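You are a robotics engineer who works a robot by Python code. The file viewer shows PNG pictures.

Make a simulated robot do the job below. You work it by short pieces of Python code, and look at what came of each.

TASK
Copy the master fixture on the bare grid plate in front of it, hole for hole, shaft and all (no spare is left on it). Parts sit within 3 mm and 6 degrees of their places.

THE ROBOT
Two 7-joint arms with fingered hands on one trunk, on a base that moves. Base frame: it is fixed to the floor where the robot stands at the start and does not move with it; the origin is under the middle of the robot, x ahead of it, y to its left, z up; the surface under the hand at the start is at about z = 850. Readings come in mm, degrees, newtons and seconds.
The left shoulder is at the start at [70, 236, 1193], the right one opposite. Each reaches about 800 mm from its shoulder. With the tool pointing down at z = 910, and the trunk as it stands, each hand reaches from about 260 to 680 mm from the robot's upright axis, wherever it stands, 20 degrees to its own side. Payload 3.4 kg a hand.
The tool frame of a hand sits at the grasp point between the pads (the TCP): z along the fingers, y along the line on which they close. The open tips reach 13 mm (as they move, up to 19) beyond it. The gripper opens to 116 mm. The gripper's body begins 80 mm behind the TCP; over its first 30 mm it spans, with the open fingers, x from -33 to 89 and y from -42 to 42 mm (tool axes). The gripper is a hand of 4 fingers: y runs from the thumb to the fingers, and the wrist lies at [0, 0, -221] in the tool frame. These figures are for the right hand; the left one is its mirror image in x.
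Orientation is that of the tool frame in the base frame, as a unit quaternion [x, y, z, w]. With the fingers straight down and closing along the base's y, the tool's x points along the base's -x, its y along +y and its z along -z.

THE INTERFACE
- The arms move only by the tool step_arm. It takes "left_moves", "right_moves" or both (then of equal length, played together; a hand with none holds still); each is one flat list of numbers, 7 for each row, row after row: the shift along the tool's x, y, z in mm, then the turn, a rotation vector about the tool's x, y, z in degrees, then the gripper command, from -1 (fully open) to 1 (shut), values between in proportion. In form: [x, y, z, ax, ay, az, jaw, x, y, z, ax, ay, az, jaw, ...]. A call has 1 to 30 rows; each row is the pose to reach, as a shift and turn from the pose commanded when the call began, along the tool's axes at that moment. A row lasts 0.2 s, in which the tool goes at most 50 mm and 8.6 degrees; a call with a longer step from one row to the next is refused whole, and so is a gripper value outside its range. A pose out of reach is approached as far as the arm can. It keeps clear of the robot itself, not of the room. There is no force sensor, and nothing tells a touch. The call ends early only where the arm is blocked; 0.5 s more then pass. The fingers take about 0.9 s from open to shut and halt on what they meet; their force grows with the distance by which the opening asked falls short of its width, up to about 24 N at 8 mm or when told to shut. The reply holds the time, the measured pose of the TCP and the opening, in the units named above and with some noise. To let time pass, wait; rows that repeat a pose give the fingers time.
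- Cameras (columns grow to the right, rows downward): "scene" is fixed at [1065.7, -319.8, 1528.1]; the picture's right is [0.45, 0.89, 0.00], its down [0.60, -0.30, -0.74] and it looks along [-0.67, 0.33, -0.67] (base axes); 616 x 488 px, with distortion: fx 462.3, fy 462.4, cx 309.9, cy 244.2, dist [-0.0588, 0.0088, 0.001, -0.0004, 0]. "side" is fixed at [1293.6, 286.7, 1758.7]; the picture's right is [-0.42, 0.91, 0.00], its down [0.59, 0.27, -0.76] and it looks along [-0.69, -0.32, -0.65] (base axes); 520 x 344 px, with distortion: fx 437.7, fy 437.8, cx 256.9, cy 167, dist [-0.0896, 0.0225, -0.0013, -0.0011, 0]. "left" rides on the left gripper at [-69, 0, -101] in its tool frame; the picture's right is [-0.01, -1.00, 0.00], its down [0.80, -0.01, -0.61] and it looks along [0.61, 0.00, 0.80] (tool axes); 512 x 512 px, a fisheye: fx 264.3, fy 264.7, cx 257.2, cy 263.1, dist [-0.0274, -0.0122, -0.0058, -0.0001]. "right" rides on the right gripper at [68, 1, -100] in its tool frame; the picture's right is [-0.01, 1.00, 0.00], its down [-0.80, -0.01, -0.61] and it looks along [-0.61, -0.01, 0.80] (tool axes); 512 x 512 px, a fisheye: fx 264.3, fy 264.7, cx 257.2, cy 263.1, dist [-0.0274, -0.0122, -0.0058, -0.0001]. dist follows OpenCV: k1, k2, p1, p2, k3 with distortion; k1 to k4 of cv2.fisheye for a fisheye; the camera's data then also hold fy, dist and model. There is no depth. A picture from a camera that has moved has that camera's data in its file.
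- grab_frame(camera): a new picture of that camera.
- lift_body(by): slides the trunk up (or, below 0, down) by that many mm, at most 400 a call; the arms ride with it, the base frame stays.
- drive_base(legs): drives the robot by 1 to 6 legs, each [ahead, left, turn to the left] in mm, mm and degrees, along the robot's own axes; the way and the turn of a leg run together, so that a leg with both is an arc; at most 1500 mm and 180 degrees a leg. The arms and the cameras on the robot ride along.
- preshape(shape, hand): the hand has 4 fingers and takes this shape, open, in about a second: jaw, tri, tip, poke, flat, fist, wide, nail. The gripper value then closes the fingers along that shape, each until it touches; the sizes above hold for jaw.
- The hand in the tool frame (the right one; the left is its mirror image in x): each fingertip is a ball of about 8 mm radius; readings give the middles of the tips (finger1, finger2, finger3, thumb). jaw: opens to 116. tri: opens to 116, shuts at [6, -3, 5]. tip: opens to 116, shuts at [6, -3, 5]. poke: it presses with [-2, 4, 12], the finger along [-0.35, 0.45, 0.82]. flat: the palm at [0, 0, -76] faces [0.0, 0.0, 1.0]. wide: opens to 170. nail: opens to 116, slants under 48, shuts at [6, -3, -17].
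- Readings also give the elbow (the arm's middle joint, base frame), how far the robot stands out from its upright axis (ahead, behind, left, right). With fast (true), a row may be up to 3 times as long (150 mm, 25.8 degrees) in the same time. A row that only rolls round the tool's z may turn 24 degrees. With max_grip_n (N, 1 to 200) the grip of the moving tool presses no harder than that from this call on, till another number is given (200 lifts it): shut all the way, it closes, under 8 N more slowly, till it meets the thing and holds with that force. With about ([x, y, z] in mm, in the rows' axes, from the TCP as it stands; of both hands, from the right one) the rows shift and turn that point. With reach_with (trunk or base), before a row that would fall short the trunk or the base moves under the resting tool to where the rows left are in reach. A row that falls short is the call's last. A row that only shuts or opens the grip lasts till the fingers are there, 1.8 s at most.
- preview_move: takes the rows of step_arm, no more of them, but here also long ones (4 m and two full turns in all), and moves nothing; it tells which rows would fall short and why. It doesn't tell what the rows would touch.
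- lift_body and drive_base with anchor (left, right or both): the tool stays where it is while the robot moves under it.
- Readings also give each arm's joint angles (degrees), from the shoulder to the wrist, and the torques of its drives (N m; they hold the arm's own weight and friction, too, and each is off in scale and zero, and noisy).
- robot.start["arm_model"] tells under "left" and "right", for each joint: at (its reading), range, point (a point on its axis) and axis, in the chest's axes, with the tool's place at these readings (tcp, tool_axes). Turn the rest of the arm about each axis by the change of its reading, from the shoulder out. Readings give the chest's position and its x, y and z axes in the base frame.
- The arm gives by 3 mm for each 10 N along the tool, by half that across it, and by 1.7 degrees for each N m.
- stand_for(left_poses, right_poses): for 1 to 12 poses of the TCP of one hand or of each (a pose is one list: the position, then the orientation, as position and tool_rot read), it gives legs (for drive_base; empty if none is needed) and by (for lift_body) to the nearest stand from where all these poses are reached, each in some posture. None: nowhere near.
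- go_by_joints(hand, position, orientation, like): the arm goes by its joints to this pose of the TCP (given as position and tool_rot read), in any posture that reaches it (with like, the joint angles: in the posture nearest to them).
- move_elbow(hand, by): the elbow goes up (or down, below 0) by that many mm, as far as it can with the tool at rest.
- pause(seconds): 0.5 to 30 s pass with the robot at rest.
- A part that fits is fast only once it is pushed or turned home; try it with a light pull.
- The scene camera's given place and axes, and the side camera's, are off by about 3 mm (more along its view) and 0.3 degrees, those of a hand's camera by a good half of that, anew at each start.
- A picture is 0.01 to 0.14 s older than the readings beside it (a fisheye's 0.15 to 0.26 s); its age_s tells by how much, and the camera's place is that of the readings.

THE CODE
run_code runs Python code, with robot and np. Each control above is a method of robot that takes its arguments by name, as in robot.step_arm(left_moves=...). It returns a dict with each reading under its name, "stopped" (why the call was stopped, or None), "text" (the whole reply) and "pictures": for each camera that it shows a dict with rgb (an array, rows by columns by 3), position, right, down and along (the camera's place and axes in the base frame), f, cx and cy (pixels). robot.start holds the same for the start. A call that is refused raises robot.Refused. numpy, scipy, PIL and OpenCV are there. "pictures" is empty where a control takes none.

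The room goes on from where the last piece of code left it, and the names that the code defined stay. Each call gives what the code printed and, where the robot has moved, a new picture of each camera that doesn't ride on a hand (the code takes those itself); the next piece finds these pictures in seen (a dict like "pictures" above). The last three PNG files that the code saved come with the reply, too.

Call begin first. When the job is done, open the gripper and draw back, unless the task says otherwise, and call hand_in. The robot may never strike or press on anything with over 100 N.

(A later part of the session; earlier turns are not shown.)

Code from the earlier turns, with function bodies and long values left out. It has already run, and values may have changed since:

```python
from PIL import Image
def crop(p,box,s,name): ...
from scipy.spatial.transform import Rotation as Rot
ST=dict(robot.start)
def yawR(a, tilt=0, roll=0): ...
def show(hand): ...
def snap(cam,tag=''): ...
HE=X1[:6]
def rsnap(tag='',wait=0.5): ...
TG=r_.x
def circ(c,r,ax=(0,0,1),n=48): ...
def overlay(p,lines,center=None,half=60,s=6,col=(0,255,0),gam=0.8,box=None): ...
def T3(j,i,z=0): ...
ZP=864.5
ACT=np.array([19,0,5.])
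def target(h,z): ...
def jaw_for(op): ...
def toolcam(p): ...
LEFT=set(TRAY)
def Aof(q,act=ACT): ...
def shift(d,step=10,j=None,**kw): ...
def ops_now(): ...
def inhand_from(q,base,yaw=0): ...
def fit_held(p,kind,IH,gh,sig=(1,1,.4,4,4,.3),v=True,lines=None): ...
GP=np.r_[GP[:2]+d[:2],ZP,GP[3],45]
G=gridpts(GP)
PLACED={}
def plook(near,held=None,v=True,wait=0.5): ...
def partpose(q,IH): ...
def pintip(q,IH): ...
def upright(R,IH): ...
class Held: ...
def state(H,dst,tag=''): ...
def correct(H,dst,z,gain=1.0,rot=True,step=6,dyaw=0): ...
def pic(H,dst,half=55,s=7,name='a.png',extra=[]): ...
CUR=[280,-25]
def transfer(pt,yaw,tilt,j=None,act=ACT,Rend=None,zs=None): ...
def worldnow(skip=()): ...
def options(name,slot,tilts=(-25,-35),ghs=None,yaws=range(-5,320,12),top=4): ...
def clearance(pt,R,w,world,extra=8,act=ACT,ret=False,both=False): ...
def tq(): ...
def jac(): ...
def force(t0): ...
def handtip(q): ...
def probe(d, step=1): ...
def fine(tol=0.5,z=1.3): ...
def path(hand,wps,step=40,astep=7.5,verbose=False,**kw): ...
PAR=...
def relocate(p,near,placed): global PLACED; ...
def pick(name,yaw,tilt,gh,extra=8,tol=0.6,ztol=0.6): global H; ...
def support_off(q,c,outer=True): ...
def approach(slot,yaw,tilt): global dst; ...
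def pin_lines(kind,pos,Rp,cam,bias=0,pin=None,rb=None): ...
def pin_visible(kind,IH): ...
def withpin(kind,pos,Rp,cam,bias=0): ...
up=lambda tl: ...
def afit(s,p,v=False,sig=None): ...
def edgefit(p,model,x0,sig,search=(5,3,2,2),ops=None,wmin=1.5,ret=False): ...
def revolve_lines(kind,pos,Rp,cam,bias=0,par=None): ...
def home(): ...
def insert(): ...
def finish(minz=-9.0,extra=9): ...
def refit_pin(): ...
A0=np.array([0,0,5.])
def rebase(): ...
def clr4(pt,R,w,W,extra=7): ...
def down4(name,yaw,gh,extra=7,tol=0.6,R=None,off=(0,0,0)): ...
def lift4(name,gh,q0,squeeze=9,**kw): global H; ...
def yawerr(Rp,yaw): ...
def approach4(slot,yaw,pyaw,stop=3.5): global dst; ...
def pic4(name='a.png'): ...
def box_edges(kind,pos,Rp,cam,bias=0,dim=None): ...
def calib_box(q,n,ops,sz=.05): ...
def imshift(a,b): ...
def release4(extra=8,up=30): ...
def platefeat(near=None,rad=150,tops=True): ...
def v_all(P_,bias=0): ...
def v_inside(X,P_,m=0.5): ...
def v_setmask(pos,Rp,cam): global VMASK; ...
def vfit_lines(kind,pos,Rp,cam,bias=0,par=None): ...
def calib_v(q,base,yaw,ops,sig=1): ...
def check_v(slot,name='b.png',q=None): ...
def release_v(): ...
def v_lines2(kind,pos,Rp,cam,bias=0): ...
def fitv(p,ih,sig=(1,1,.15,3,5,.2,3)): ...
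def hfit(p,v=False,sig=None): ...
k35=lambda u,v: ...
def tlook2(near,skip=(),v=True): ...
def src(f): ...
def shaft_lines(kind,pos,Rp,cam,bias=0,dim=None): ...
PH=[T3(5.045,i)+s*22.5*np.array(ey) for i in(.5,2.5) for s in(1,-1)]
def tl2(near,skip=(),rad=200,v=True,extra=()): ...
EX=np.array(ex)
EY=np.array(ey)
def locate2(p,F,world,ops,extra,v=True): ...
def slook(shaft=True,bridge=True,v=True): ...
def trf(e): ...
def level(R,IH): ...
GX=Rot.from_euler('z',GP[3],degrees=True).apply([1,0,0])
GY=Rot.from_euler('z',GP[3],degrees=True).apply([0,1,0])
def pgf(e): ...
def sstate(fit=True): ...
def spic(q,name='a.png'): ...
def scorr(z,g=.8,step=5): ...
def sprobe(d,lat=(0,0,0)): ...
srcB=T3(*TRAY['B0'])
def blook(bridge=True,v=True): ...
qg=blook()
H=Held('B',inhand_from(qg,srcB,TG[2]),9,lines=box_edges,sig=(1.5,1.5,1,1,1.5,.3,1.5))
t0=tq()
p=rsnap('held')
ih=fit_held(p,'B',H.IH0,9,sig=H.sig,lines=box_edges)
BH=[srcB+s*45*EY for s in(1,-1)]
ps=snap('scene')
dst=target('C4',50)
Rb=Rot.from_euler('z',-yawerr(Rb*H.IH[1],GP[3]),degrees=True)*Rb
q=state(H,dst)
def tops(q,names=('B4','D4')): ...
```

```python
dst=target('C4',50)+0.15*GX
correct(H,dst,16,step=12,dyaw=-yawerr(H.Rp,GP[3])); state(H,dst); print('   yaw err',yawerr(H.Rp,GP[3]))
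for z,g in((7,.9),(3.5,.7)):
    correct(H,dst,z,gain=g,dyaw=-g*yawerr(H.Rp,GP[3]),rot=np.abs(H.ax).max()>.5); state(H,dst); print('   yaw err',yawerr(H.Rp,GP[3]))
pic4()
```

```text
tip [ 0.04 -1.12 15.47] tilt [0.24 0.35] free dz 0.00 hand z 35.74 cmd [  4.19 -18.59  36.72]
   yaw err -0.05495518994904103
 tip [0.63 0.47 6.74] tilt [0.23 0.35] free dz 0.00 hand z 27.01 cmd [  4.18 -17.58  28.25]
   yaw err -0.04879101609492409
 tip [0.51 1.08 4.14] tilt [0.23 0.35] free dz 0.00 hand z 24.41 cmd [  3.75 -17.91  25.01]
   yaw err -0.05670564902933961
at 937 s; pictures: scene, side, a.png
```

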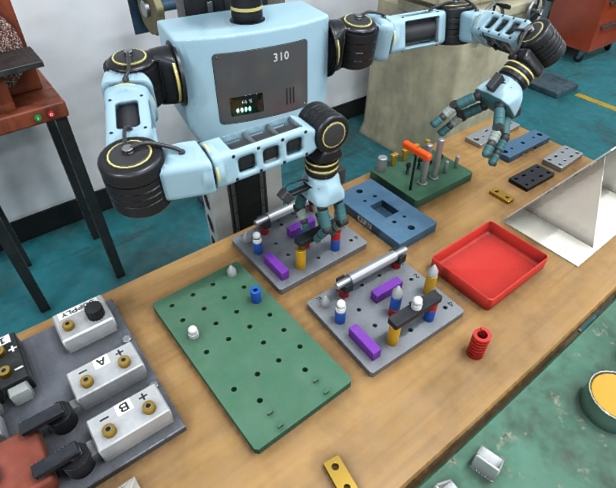

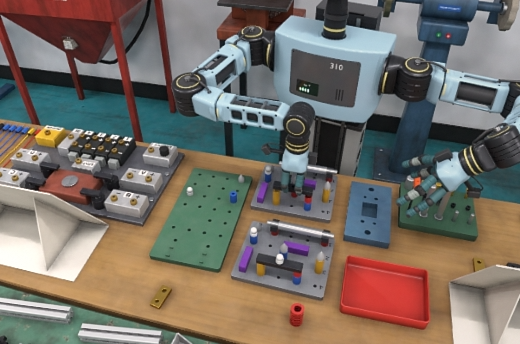

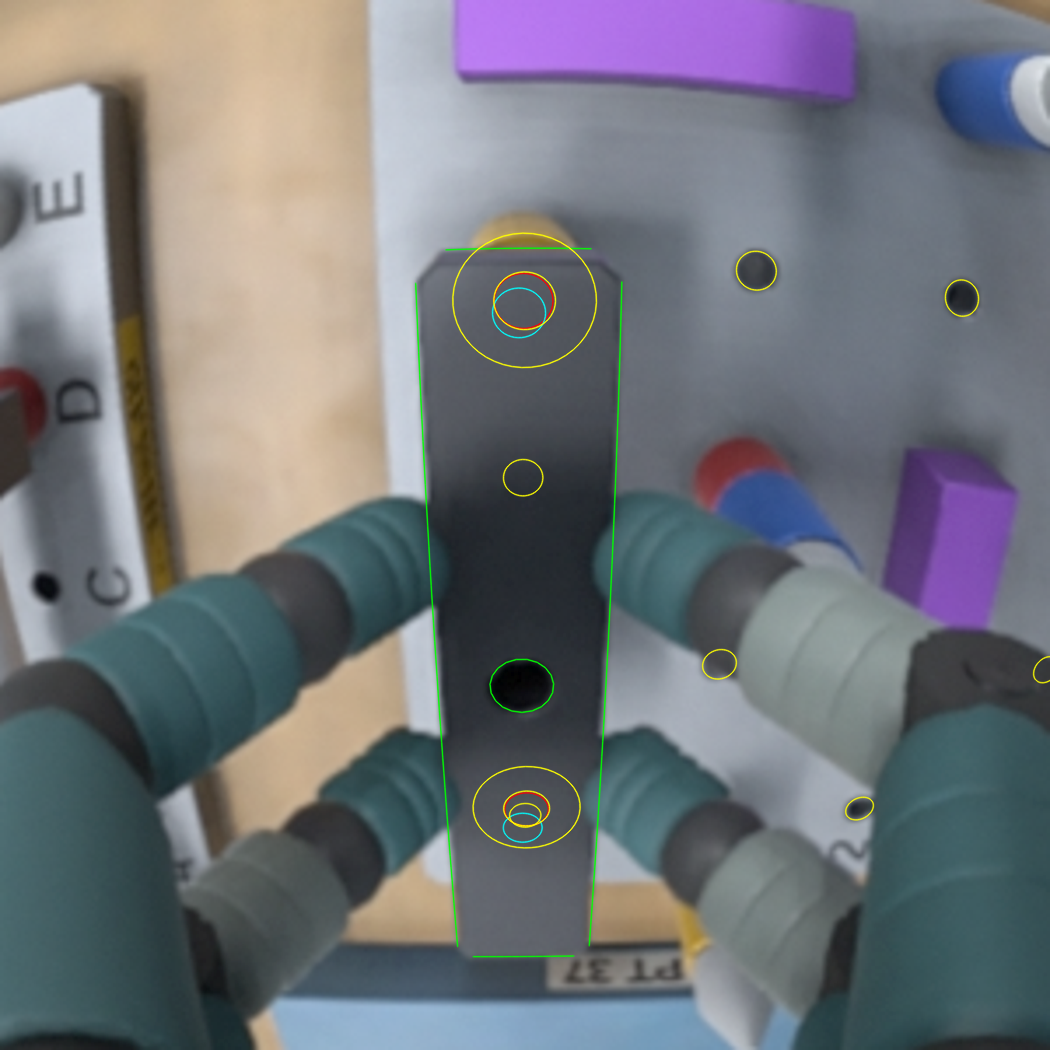

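```python
fine(tol=0.45); print('yaw',yawerr(H.Rp,GP[3]))
H.t0=tq(); H.ref=H.q; z0=H.tip[2]
t,F,sh=probe(z0+1.5); t,F,sh=probe(2)
pic4()
```

```text
tip [ 0.06 -0.23  0.74] tilt [0.22 0.37] free dz 0.00 hand z 21.01 cmd [  3.39 -18.67  22.16]
yaw -0.04754200400319064
  depth [-0.07 -0.4  -0.68] force [-0.18 -0.04  0.33] shift in hand px [-0.5  -0.25]
  depth [-0.97 -0.69 -2.41] force [-0.1   0.14  0.6 ] shift in hand px [-2.   -0.25]
at 941 s; pictures: scene, side, a.png
```

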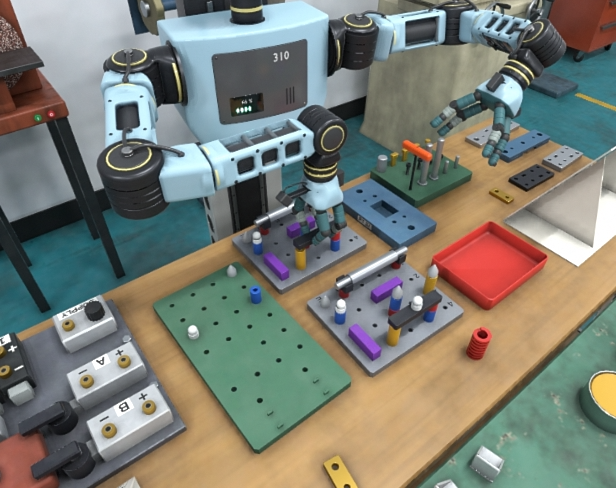

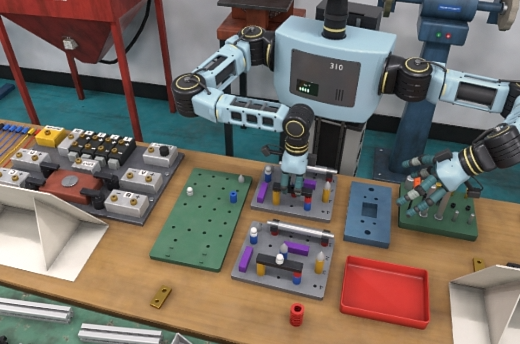

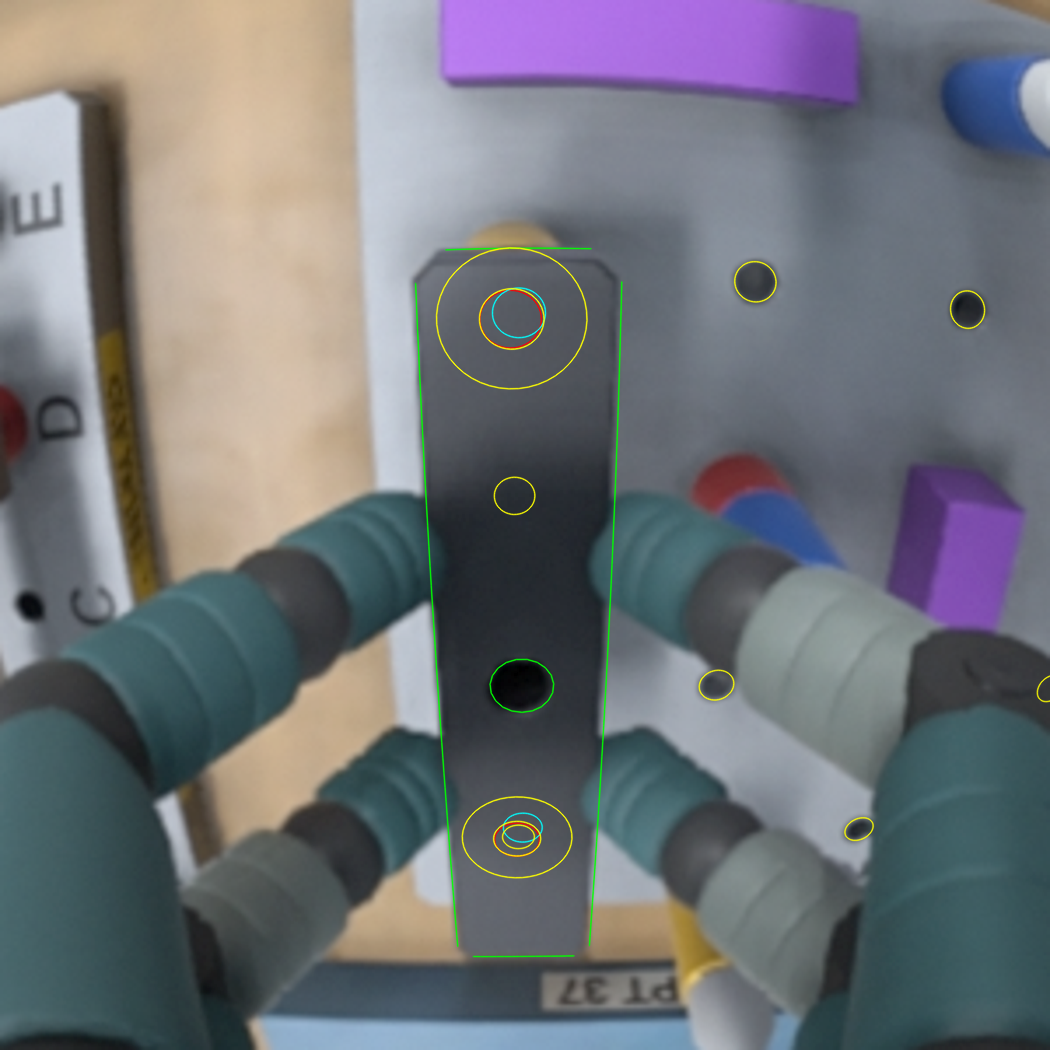

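```python
def bprobe(d,lat=(0,0,0)):
    shift(np.array([0,0,-d])+lat,1.5); q=plook(dst,(H.kind,H.IH),v=False); H.q=q
    ih=fit_held(q,'B',H.IH,9,sig=(1,1,2,1.5,3,.1,1),lines=box_edges)
    print('hand depth',pgf(handtip(q)),'F',force(H.t0),ST['right_fingertips']); return q
q=bprobe(2.5,np.array([.5,.35,0])); q=bprobe(2.5); pic4()
```

```text
held [ 0.28 -0.14  0.62  2.32  0.56 -0.05  0.36] (98, 0.37)
hand depth [ 0.27  0.35 -5.43] F [-0.01  0.06  0.05] [[19.1, 15.6, 4.2], [-19.3, 15.2, 3.3], [-19.2, -15.4, 3.8], [17.7, -15.8, 4.0]]
  held [ 0.29  0.2  -0.49 -0.3  -0.36 -0.03  0.36] (96, 0.21)
hand depth [ 0.1  -0.31 -7.44] F [-0.1  -0.03 -0.6 ] [[19.1, 15.6, 4.2], [-19.3, 15.2, 3.3], [-19.2, -15.4, 3.8], [17.7, -15.8, 4.0]]
at 944 s; pictures: scene, side, a.png
```

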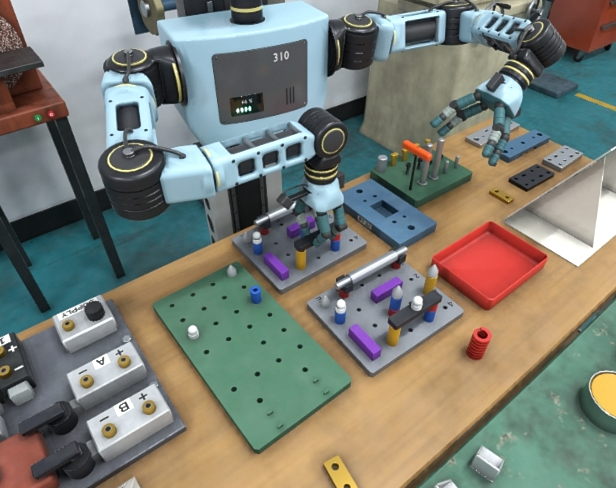

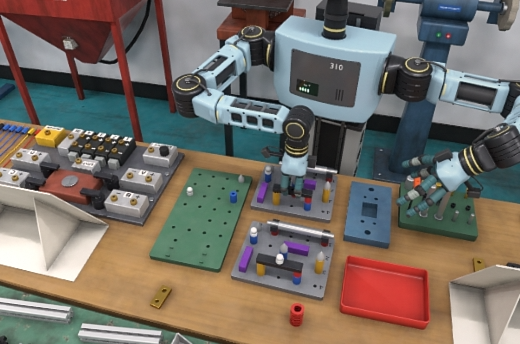

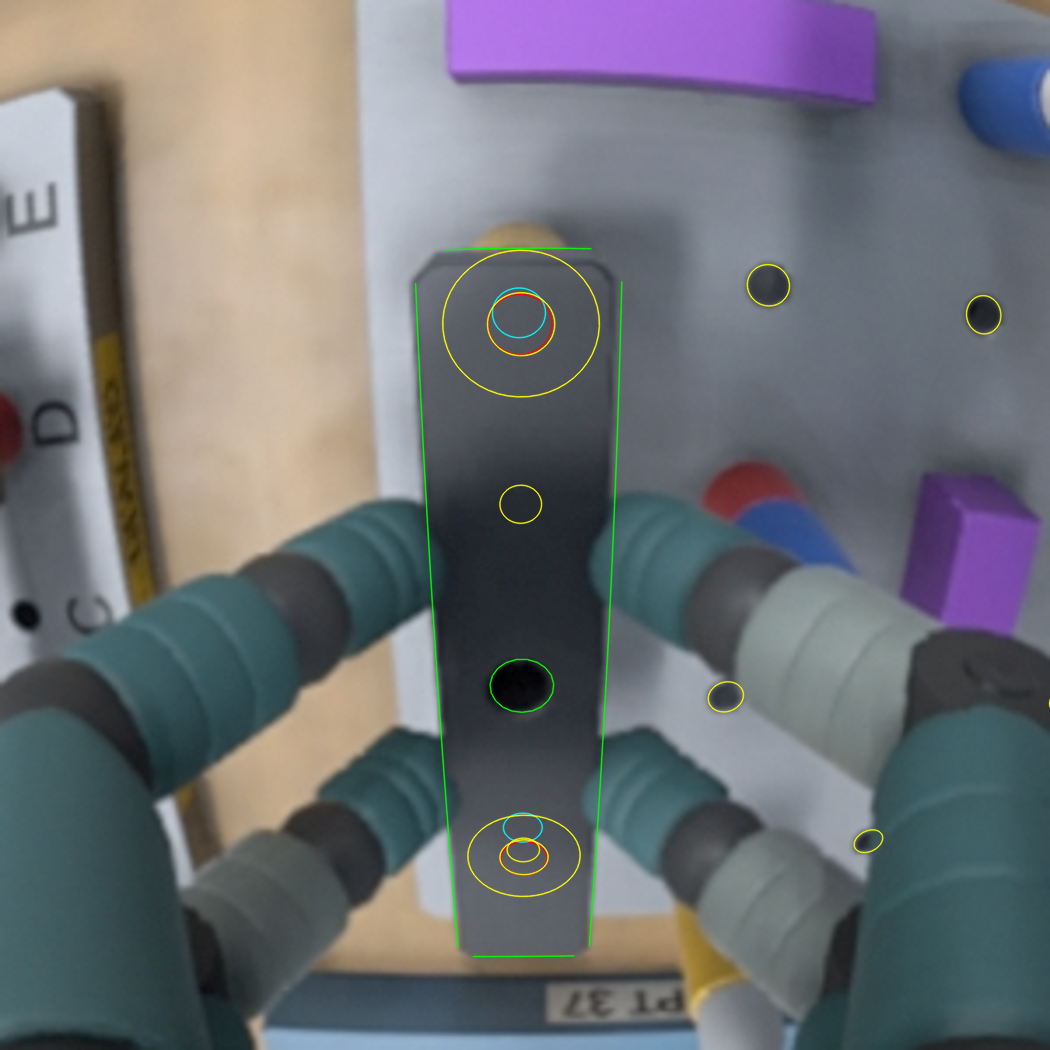

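```python
q=bprobe(2.5)
for i in range(3):
    if force(H.t0)[2]>3.5 or handtip(q)[2]<-11.2: break
    q=bprobe(1.0)
pic4()
```

```text
held [ 0.28  0.26 -0.61 -0.23  0.13 -0.01  0.36] (93, 0.22)
hand depth [-0.19  0.71 -9.37] F [0.13 0.13 0.77] [[19.1, 15.6, 4.2], [-19.3, 15.2, 3.3], [-19.2, -15.4, 3.8], [17.7, -15.8, 4.0]]
  held [ 0.28  0.28 -0.57 -0.4   0.3  -0.01  0.38] (92, 0.18)
hand depth [ 0.39  0.76 -9.98] F [-0.55 -0.05  2.47] [[19.1, 15.6, 4.2], [-19.3, 15.2, 3.3], [-19.2, -15.4, 3.8], [17.7, -15.8, 4.0]]
  held [ 0.28  0.3  -0.59 -0.5   0.04 -0.01  0.37] (86, 0.17)
hand depth [ 0.56  0.69 -9.99] F [-0.42  0.87  5.52] [[19.1, 15.6, 4.2], [-19.3, 15.2, 3.3], [-19.2, -15.4, 3.8], [17.7, -15.8, 4.0]]
at 947 s; pictures: scene, side, a.png
```

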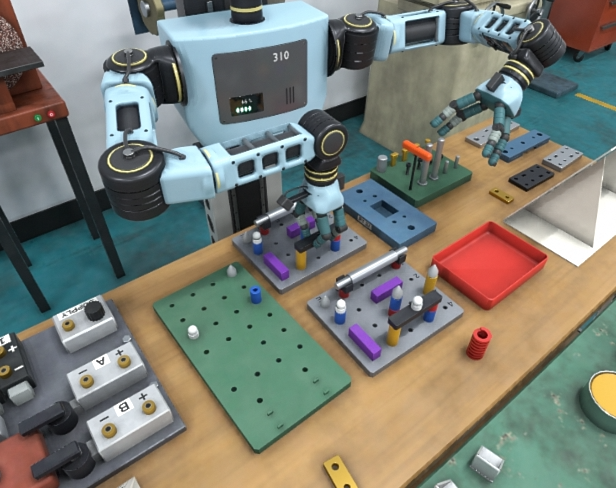

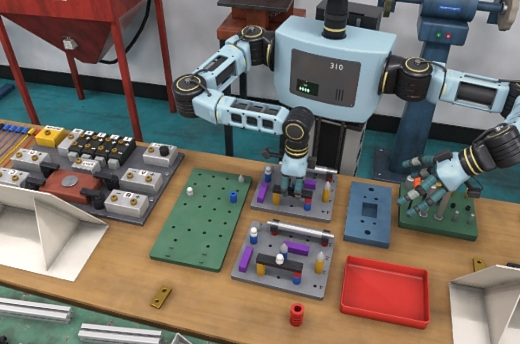

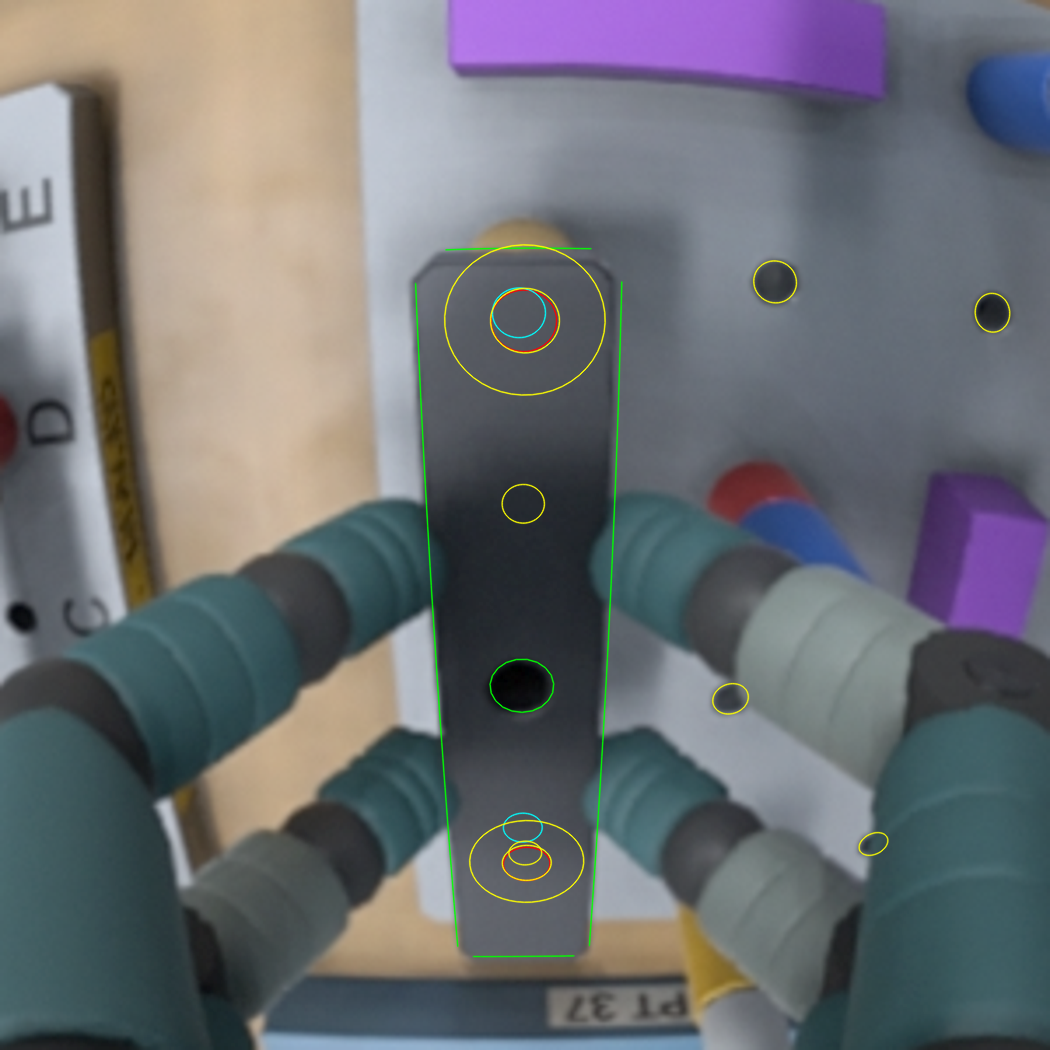

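```python
dst=target('C4',50)
release4(extra=7,up=35)
print(PAR.get('w'))
options('w1','C4w',tilts=(-15,-25,-35),ghs=(14,))
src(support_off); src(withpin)
```

```text
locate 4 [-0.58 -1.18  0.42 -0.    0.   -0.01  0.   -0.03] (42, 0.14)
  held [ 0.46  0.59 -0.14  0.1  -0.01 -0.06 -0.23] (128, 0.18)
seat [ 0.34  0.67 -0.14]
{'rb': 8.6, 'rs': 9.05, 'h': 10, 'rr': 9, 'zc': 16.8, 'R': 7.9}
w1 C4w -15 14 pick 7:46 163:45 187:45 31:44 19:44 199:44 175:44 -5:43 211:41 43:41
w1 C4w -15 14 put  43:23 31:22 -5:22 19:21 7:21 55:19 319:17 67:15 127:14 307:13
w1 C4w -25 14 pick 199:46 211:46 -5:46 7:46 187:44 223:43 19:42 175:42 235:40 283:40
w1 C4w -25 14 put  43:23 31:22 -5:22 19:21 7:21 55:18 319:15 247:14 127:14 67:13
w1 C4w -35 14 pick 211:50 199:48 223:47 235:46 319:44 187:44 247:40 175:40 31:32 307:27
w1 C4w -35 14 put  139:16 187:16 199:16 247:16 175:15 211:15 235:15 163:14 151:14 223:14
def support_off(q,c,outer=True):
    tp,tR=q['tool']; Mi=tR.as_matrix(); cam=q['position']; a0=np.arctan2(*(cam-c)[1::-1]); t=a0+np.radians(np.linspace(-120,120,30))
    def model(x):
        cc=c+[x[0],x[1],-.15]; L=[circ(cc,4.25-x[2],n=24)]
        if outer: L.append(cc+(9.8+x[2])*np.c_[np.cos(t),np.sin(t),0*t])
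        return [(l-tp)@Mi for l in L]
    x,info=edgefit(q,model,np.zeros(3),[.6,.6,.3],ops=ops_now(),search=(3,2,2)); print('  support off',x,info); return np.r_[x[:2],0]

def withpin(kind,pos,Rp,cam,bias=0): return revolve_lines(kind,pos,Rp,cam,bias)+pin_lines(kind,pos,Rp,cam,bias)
at 951 s; pictures: scene, side, b.png
```

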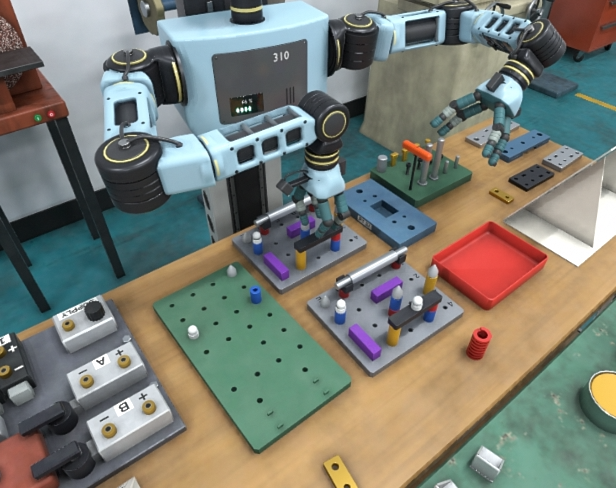

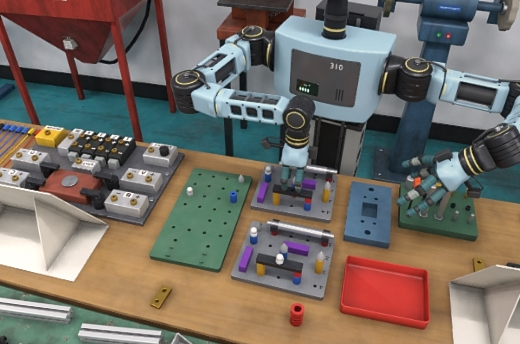

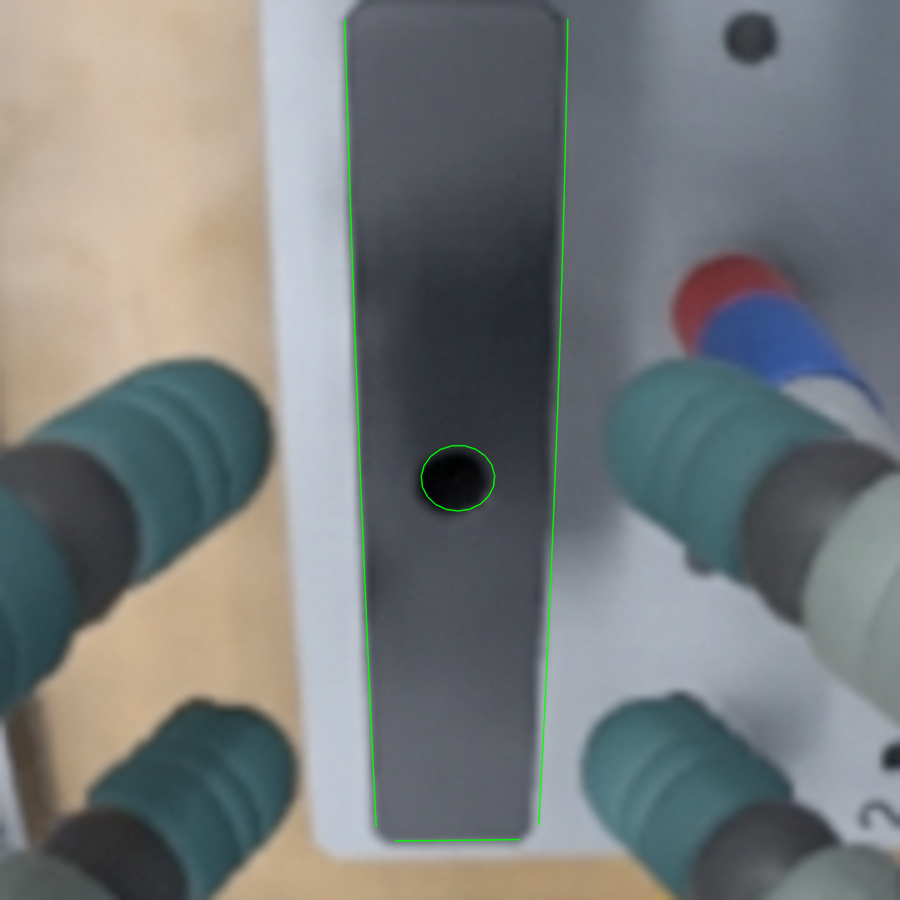

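```python
BOFF=np.array([.34,.67,0]); CUR[:]=[100.5,0]
print(clearance(T3(2,3)+[0,0,14],yawR(43,-25),18,worldnow(['w1']),8), clearance(target('C4',62+14),yawR(43,-25),18,worldnow(),8))
pick('w1',43,-25,14); refit_pin(); show('right')
```

```text
(np.float64(26.2), 'elec') (np.float64(5.7), 'C4B')
clearance (np.float64(26.2), 'elec')
  locate 10 [-1.25 -0.97  0.39 -0.    0.02 -0.04  0.    0.46] (137, 0.16)
  above [ 0.19  0.93 19.73]
w {'rb': 8.65, 'rs': 8.96, 'h': 10.0, 'rr': 9.0, 'zc': 16.44, 'R': 7.81} [-0.05  0.08] (56, 0.17)
  at [0.98 0.48 1.2 ]
  at [-0.08 -0.46  0.02]
w {'rb': 8.78, 'rs': 8.91, 'h': 10.0, 'rr': 9.0, 'zc': 16.51, 'R': 7.78} [-0.06  0.08] (51, 0.24)
  gripped [-0.06 -0.48  0.29] [19.0, 14.1, 5.0] [18.6, -12.9, 3.7]
  held [ 0.03  0.03 -0.    0.14 -0.14 -0.13] (37, 0.11)
  in hand [-0.79 -0.65 -0.01] free dz -0.3432569972276852 tilt [ 1.42  0.31 -0.  ]
  held [ 0.05  0.04 -0.    0.08 -0.08 -0.17] (53, 0.14)
[-0.8  -0.66  0.01] [0.35 0.79 0.  ]
right pos [ 543.9 -265.2  928.3] err [-0.88  0.51 -0.57] rot err [ 0.2  -0.15  0.31] open 10.4 q [61.0, 86.1, -72.5, 126.8, -97.4, 56.8, 87.7]
at 966 s; pictures: scene, side, c.png
```

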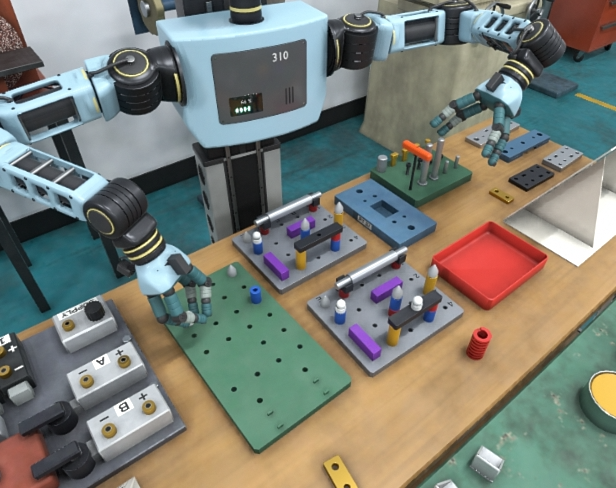

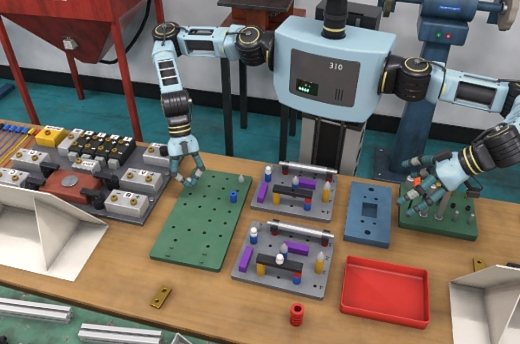

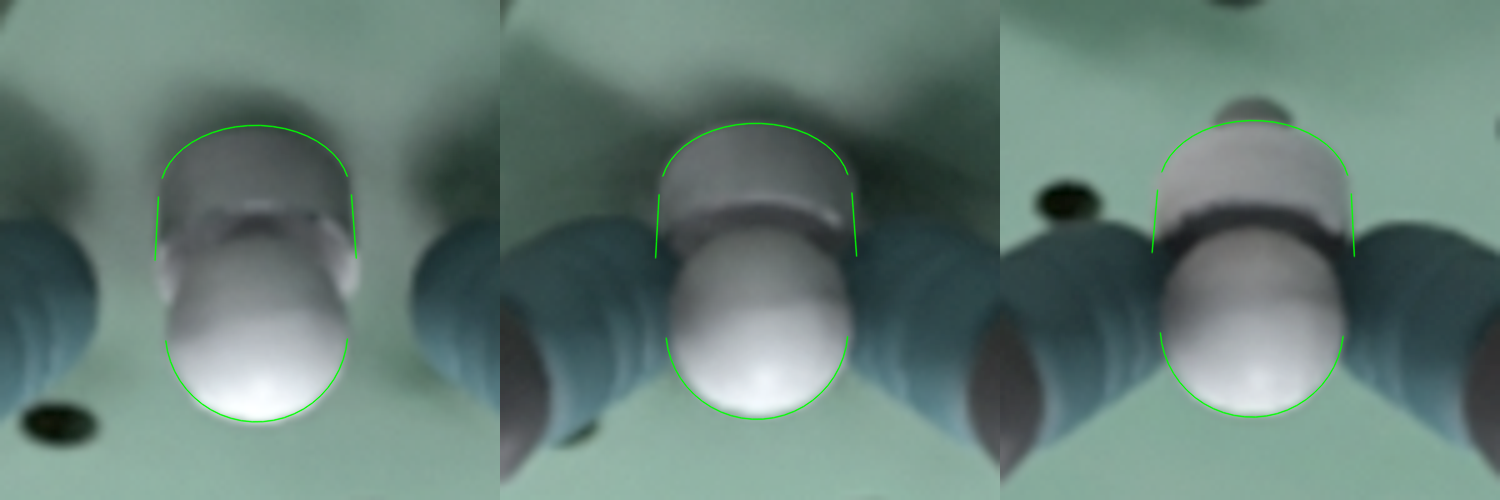

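```python
H.slot='C4w'; dst=target('C4',62)+BOFF
R=upright(yawR(43,-25),H.IH); a=dst+[0,0,29]+R.apply(ACT-H.IH[0])
transfer(a,43,-25,Rend=R); show('right')
q=state(H,dst); o=support_off(q,dst,outer=False)
Image.fromarray(overlay(q,H.lines('w',*partpose(q,H.IH),q['position'])+[(circ(dst+o,4.2),(255,0,0))]+[(L,(0,255,255)) for L in box_edges('B',target('C4',50)+BOFF,Rot.from_euler('z',GP[3],degrees=True),q['position'])[:4]]+[(circ(c,r),(255,255,0)) for c,r in platefeat(dst)],box=(110,40,410,340),s=3.5,gam=.6)).save('b.png')
```

```text
right pos [465.9  23.7 980.4] err [-1.    0.94 -2.09] rot err [-0.11  0.25 -0.13] open 10.6 q [80.8, 28.5, -84.1, 132.4, -117.4, 84.4, 150.2]
 tip [-1.6   0.03 18.35] tilt [0.25 0.09] free dz 0.00 hand z 42.64 cmd [ 0.74  0.18 43.29]
  support off [ 0.6  -0.03  0.17] (24, 0.15)
at 970 s; pictures: scene, side, b.png
```

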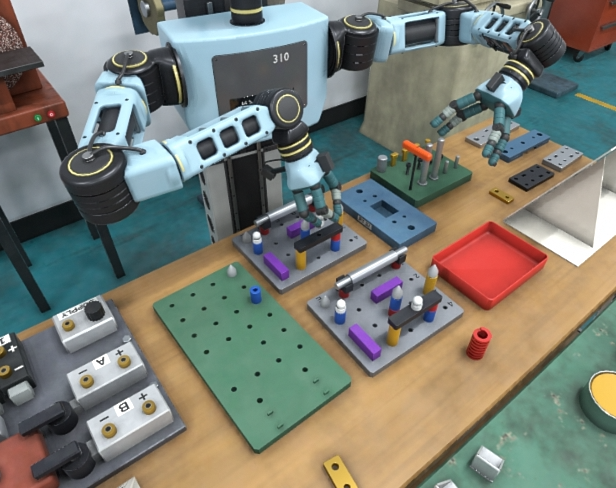

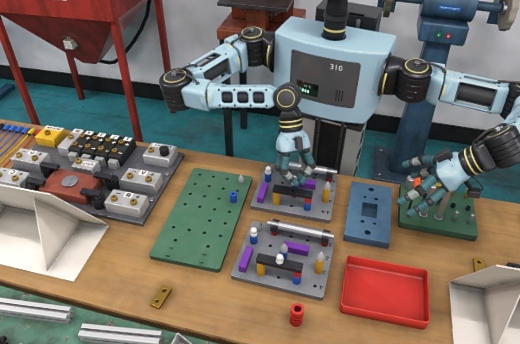

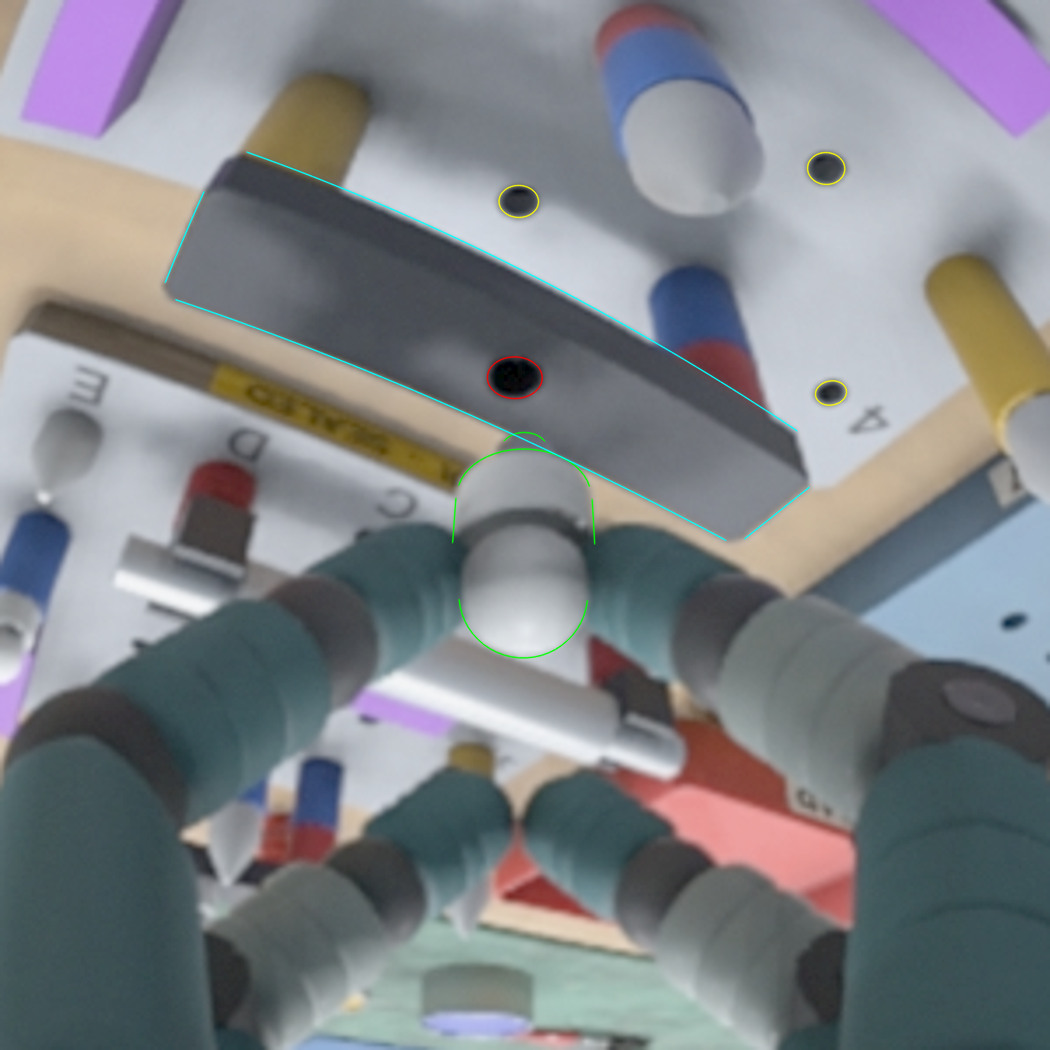

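```python
dst=dst+o; H.tip=pintip(q,H.IH)-dst
correct(H,dst,9); q=state(H,dst); o=support_off(q,dst,outer=False); dst=dst+.6*np.clip(o,-.6,.6); H.tip=pintip(q,H.IH)-dst
correct(H,dst,3.5,gain=.8,rot=np.abs(H.ax).max()>1.5); state(H,dst); pic(H,dst)
```

```text
tip [ 0.4  -1.78  9.13] tilt [-0.4 -0.2] free dz 0.00 hand z 33.44 cmd [ 2.24  0.11 33.94]
  support off [ 0.14 -0.37  0.15] (24, 0.11)
 tip [0.56 0.16 4.08] tilt [-0.41 -0.02] free dz 0.00 hand z 28.39 cmd [ 1.9   1.58 28.31]
at 973 s; pictures: scene, side, a.png
```

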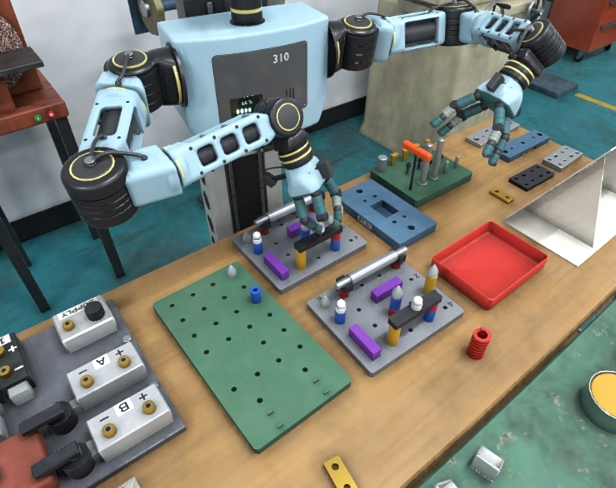

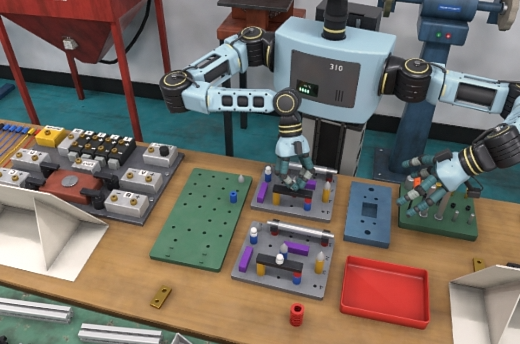

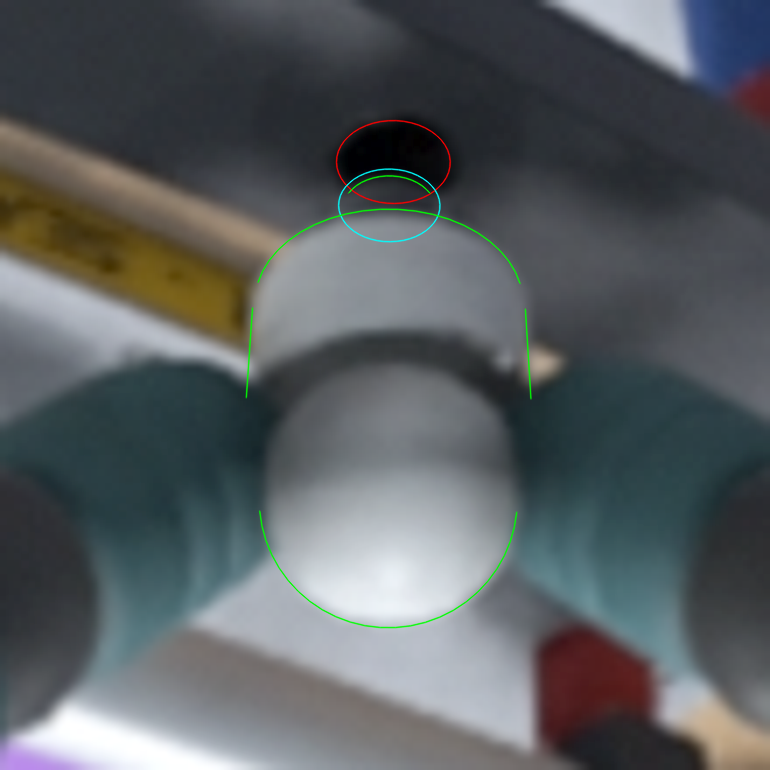

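```python
finish()
```

```text
tip [-0.06  0.47  1.49] tilt [-0.64 -0.21] free dz 0.00 hand z 25.79 cmd [ 1.51  1.46 25.52]
  depth [0.44 0.99 0.74] force [-0.24 -0.38  6.01] shift in hand px [-1.75  1.25]
  depth [-0.45  0.26 -0.05] force [-0.57 -1.27 12.46] shift in hand px [-1.5  1.5]
BLOCKED?
not released
at 977 s; pictures: scene, side, a.png
```

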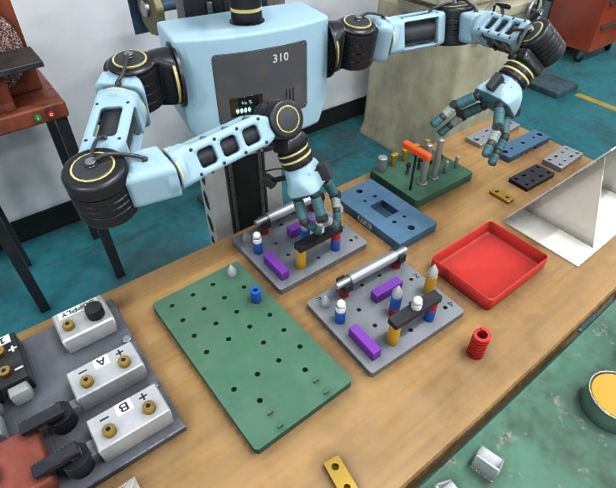

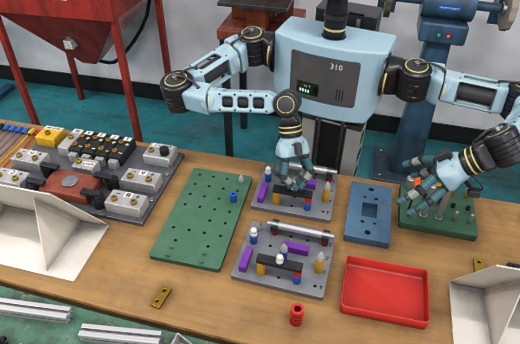

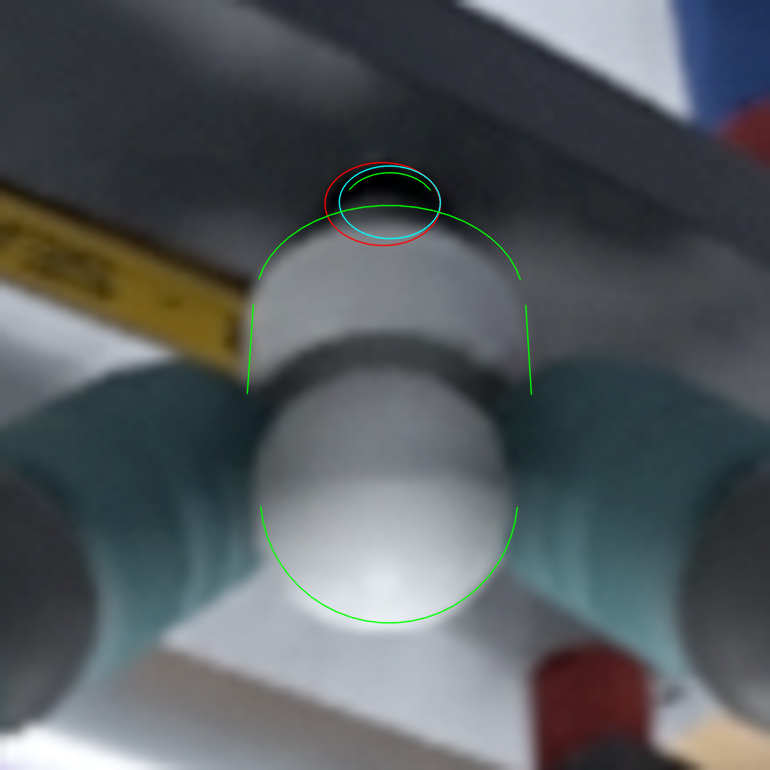

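```python
qb=H.q
shift([0,0,7],3)
q=plook(dst,(H.kind,H.IH),v=True); print(force(H.t0),ST['right_fingertips'])
ih=fit_held(q,'w',H.anchor,14,sig=(1.5,1.5,.6,4,4,.25),lines=withpin)
print('tip',pintip(q,ih)-dst,'tilt',np.degrees((q['tool'][1]*ih[1]).apply([0,0,1]))[:2], 'dst rel nominal',dst-target('C4',62))
Image.fromarray(np.hstack([overlay(x_,[],box=(225,140,295,250),s=10,gam=.45) for x_ in(qb,q)])).save('a.png')
Image.fromarray(overlay(q,withpin('w',*partpose(q,ih),q['position'])+[(circ(dst,4.),(255,0,0))],box=(210,140,310,250),s=9,gam=.45)).save('b.png')
```

```text
locate 5 [-0.35 -0.96  0.23  0.   -0.01  0.02  0.    0.02] (68, 0.18)
[ 0.24  0.13 -2.06] [[18.7, 14.1, 4.5], [-19.3, 8.9, 3.5], [-19.0, -10.3, 2.1], [18.8, -13.1, 5.2]]
  held [-0.61 -0.74  0.03  6.27 -7.73  0.29] (55, 0.28)
tip [3.46 2.47 2.57] tilt [-8.03 -6.3 ] dst rel nominal [1.03 0.42 0.  ]
at 979 s; pictures: scene, side, a.png, b.png
```

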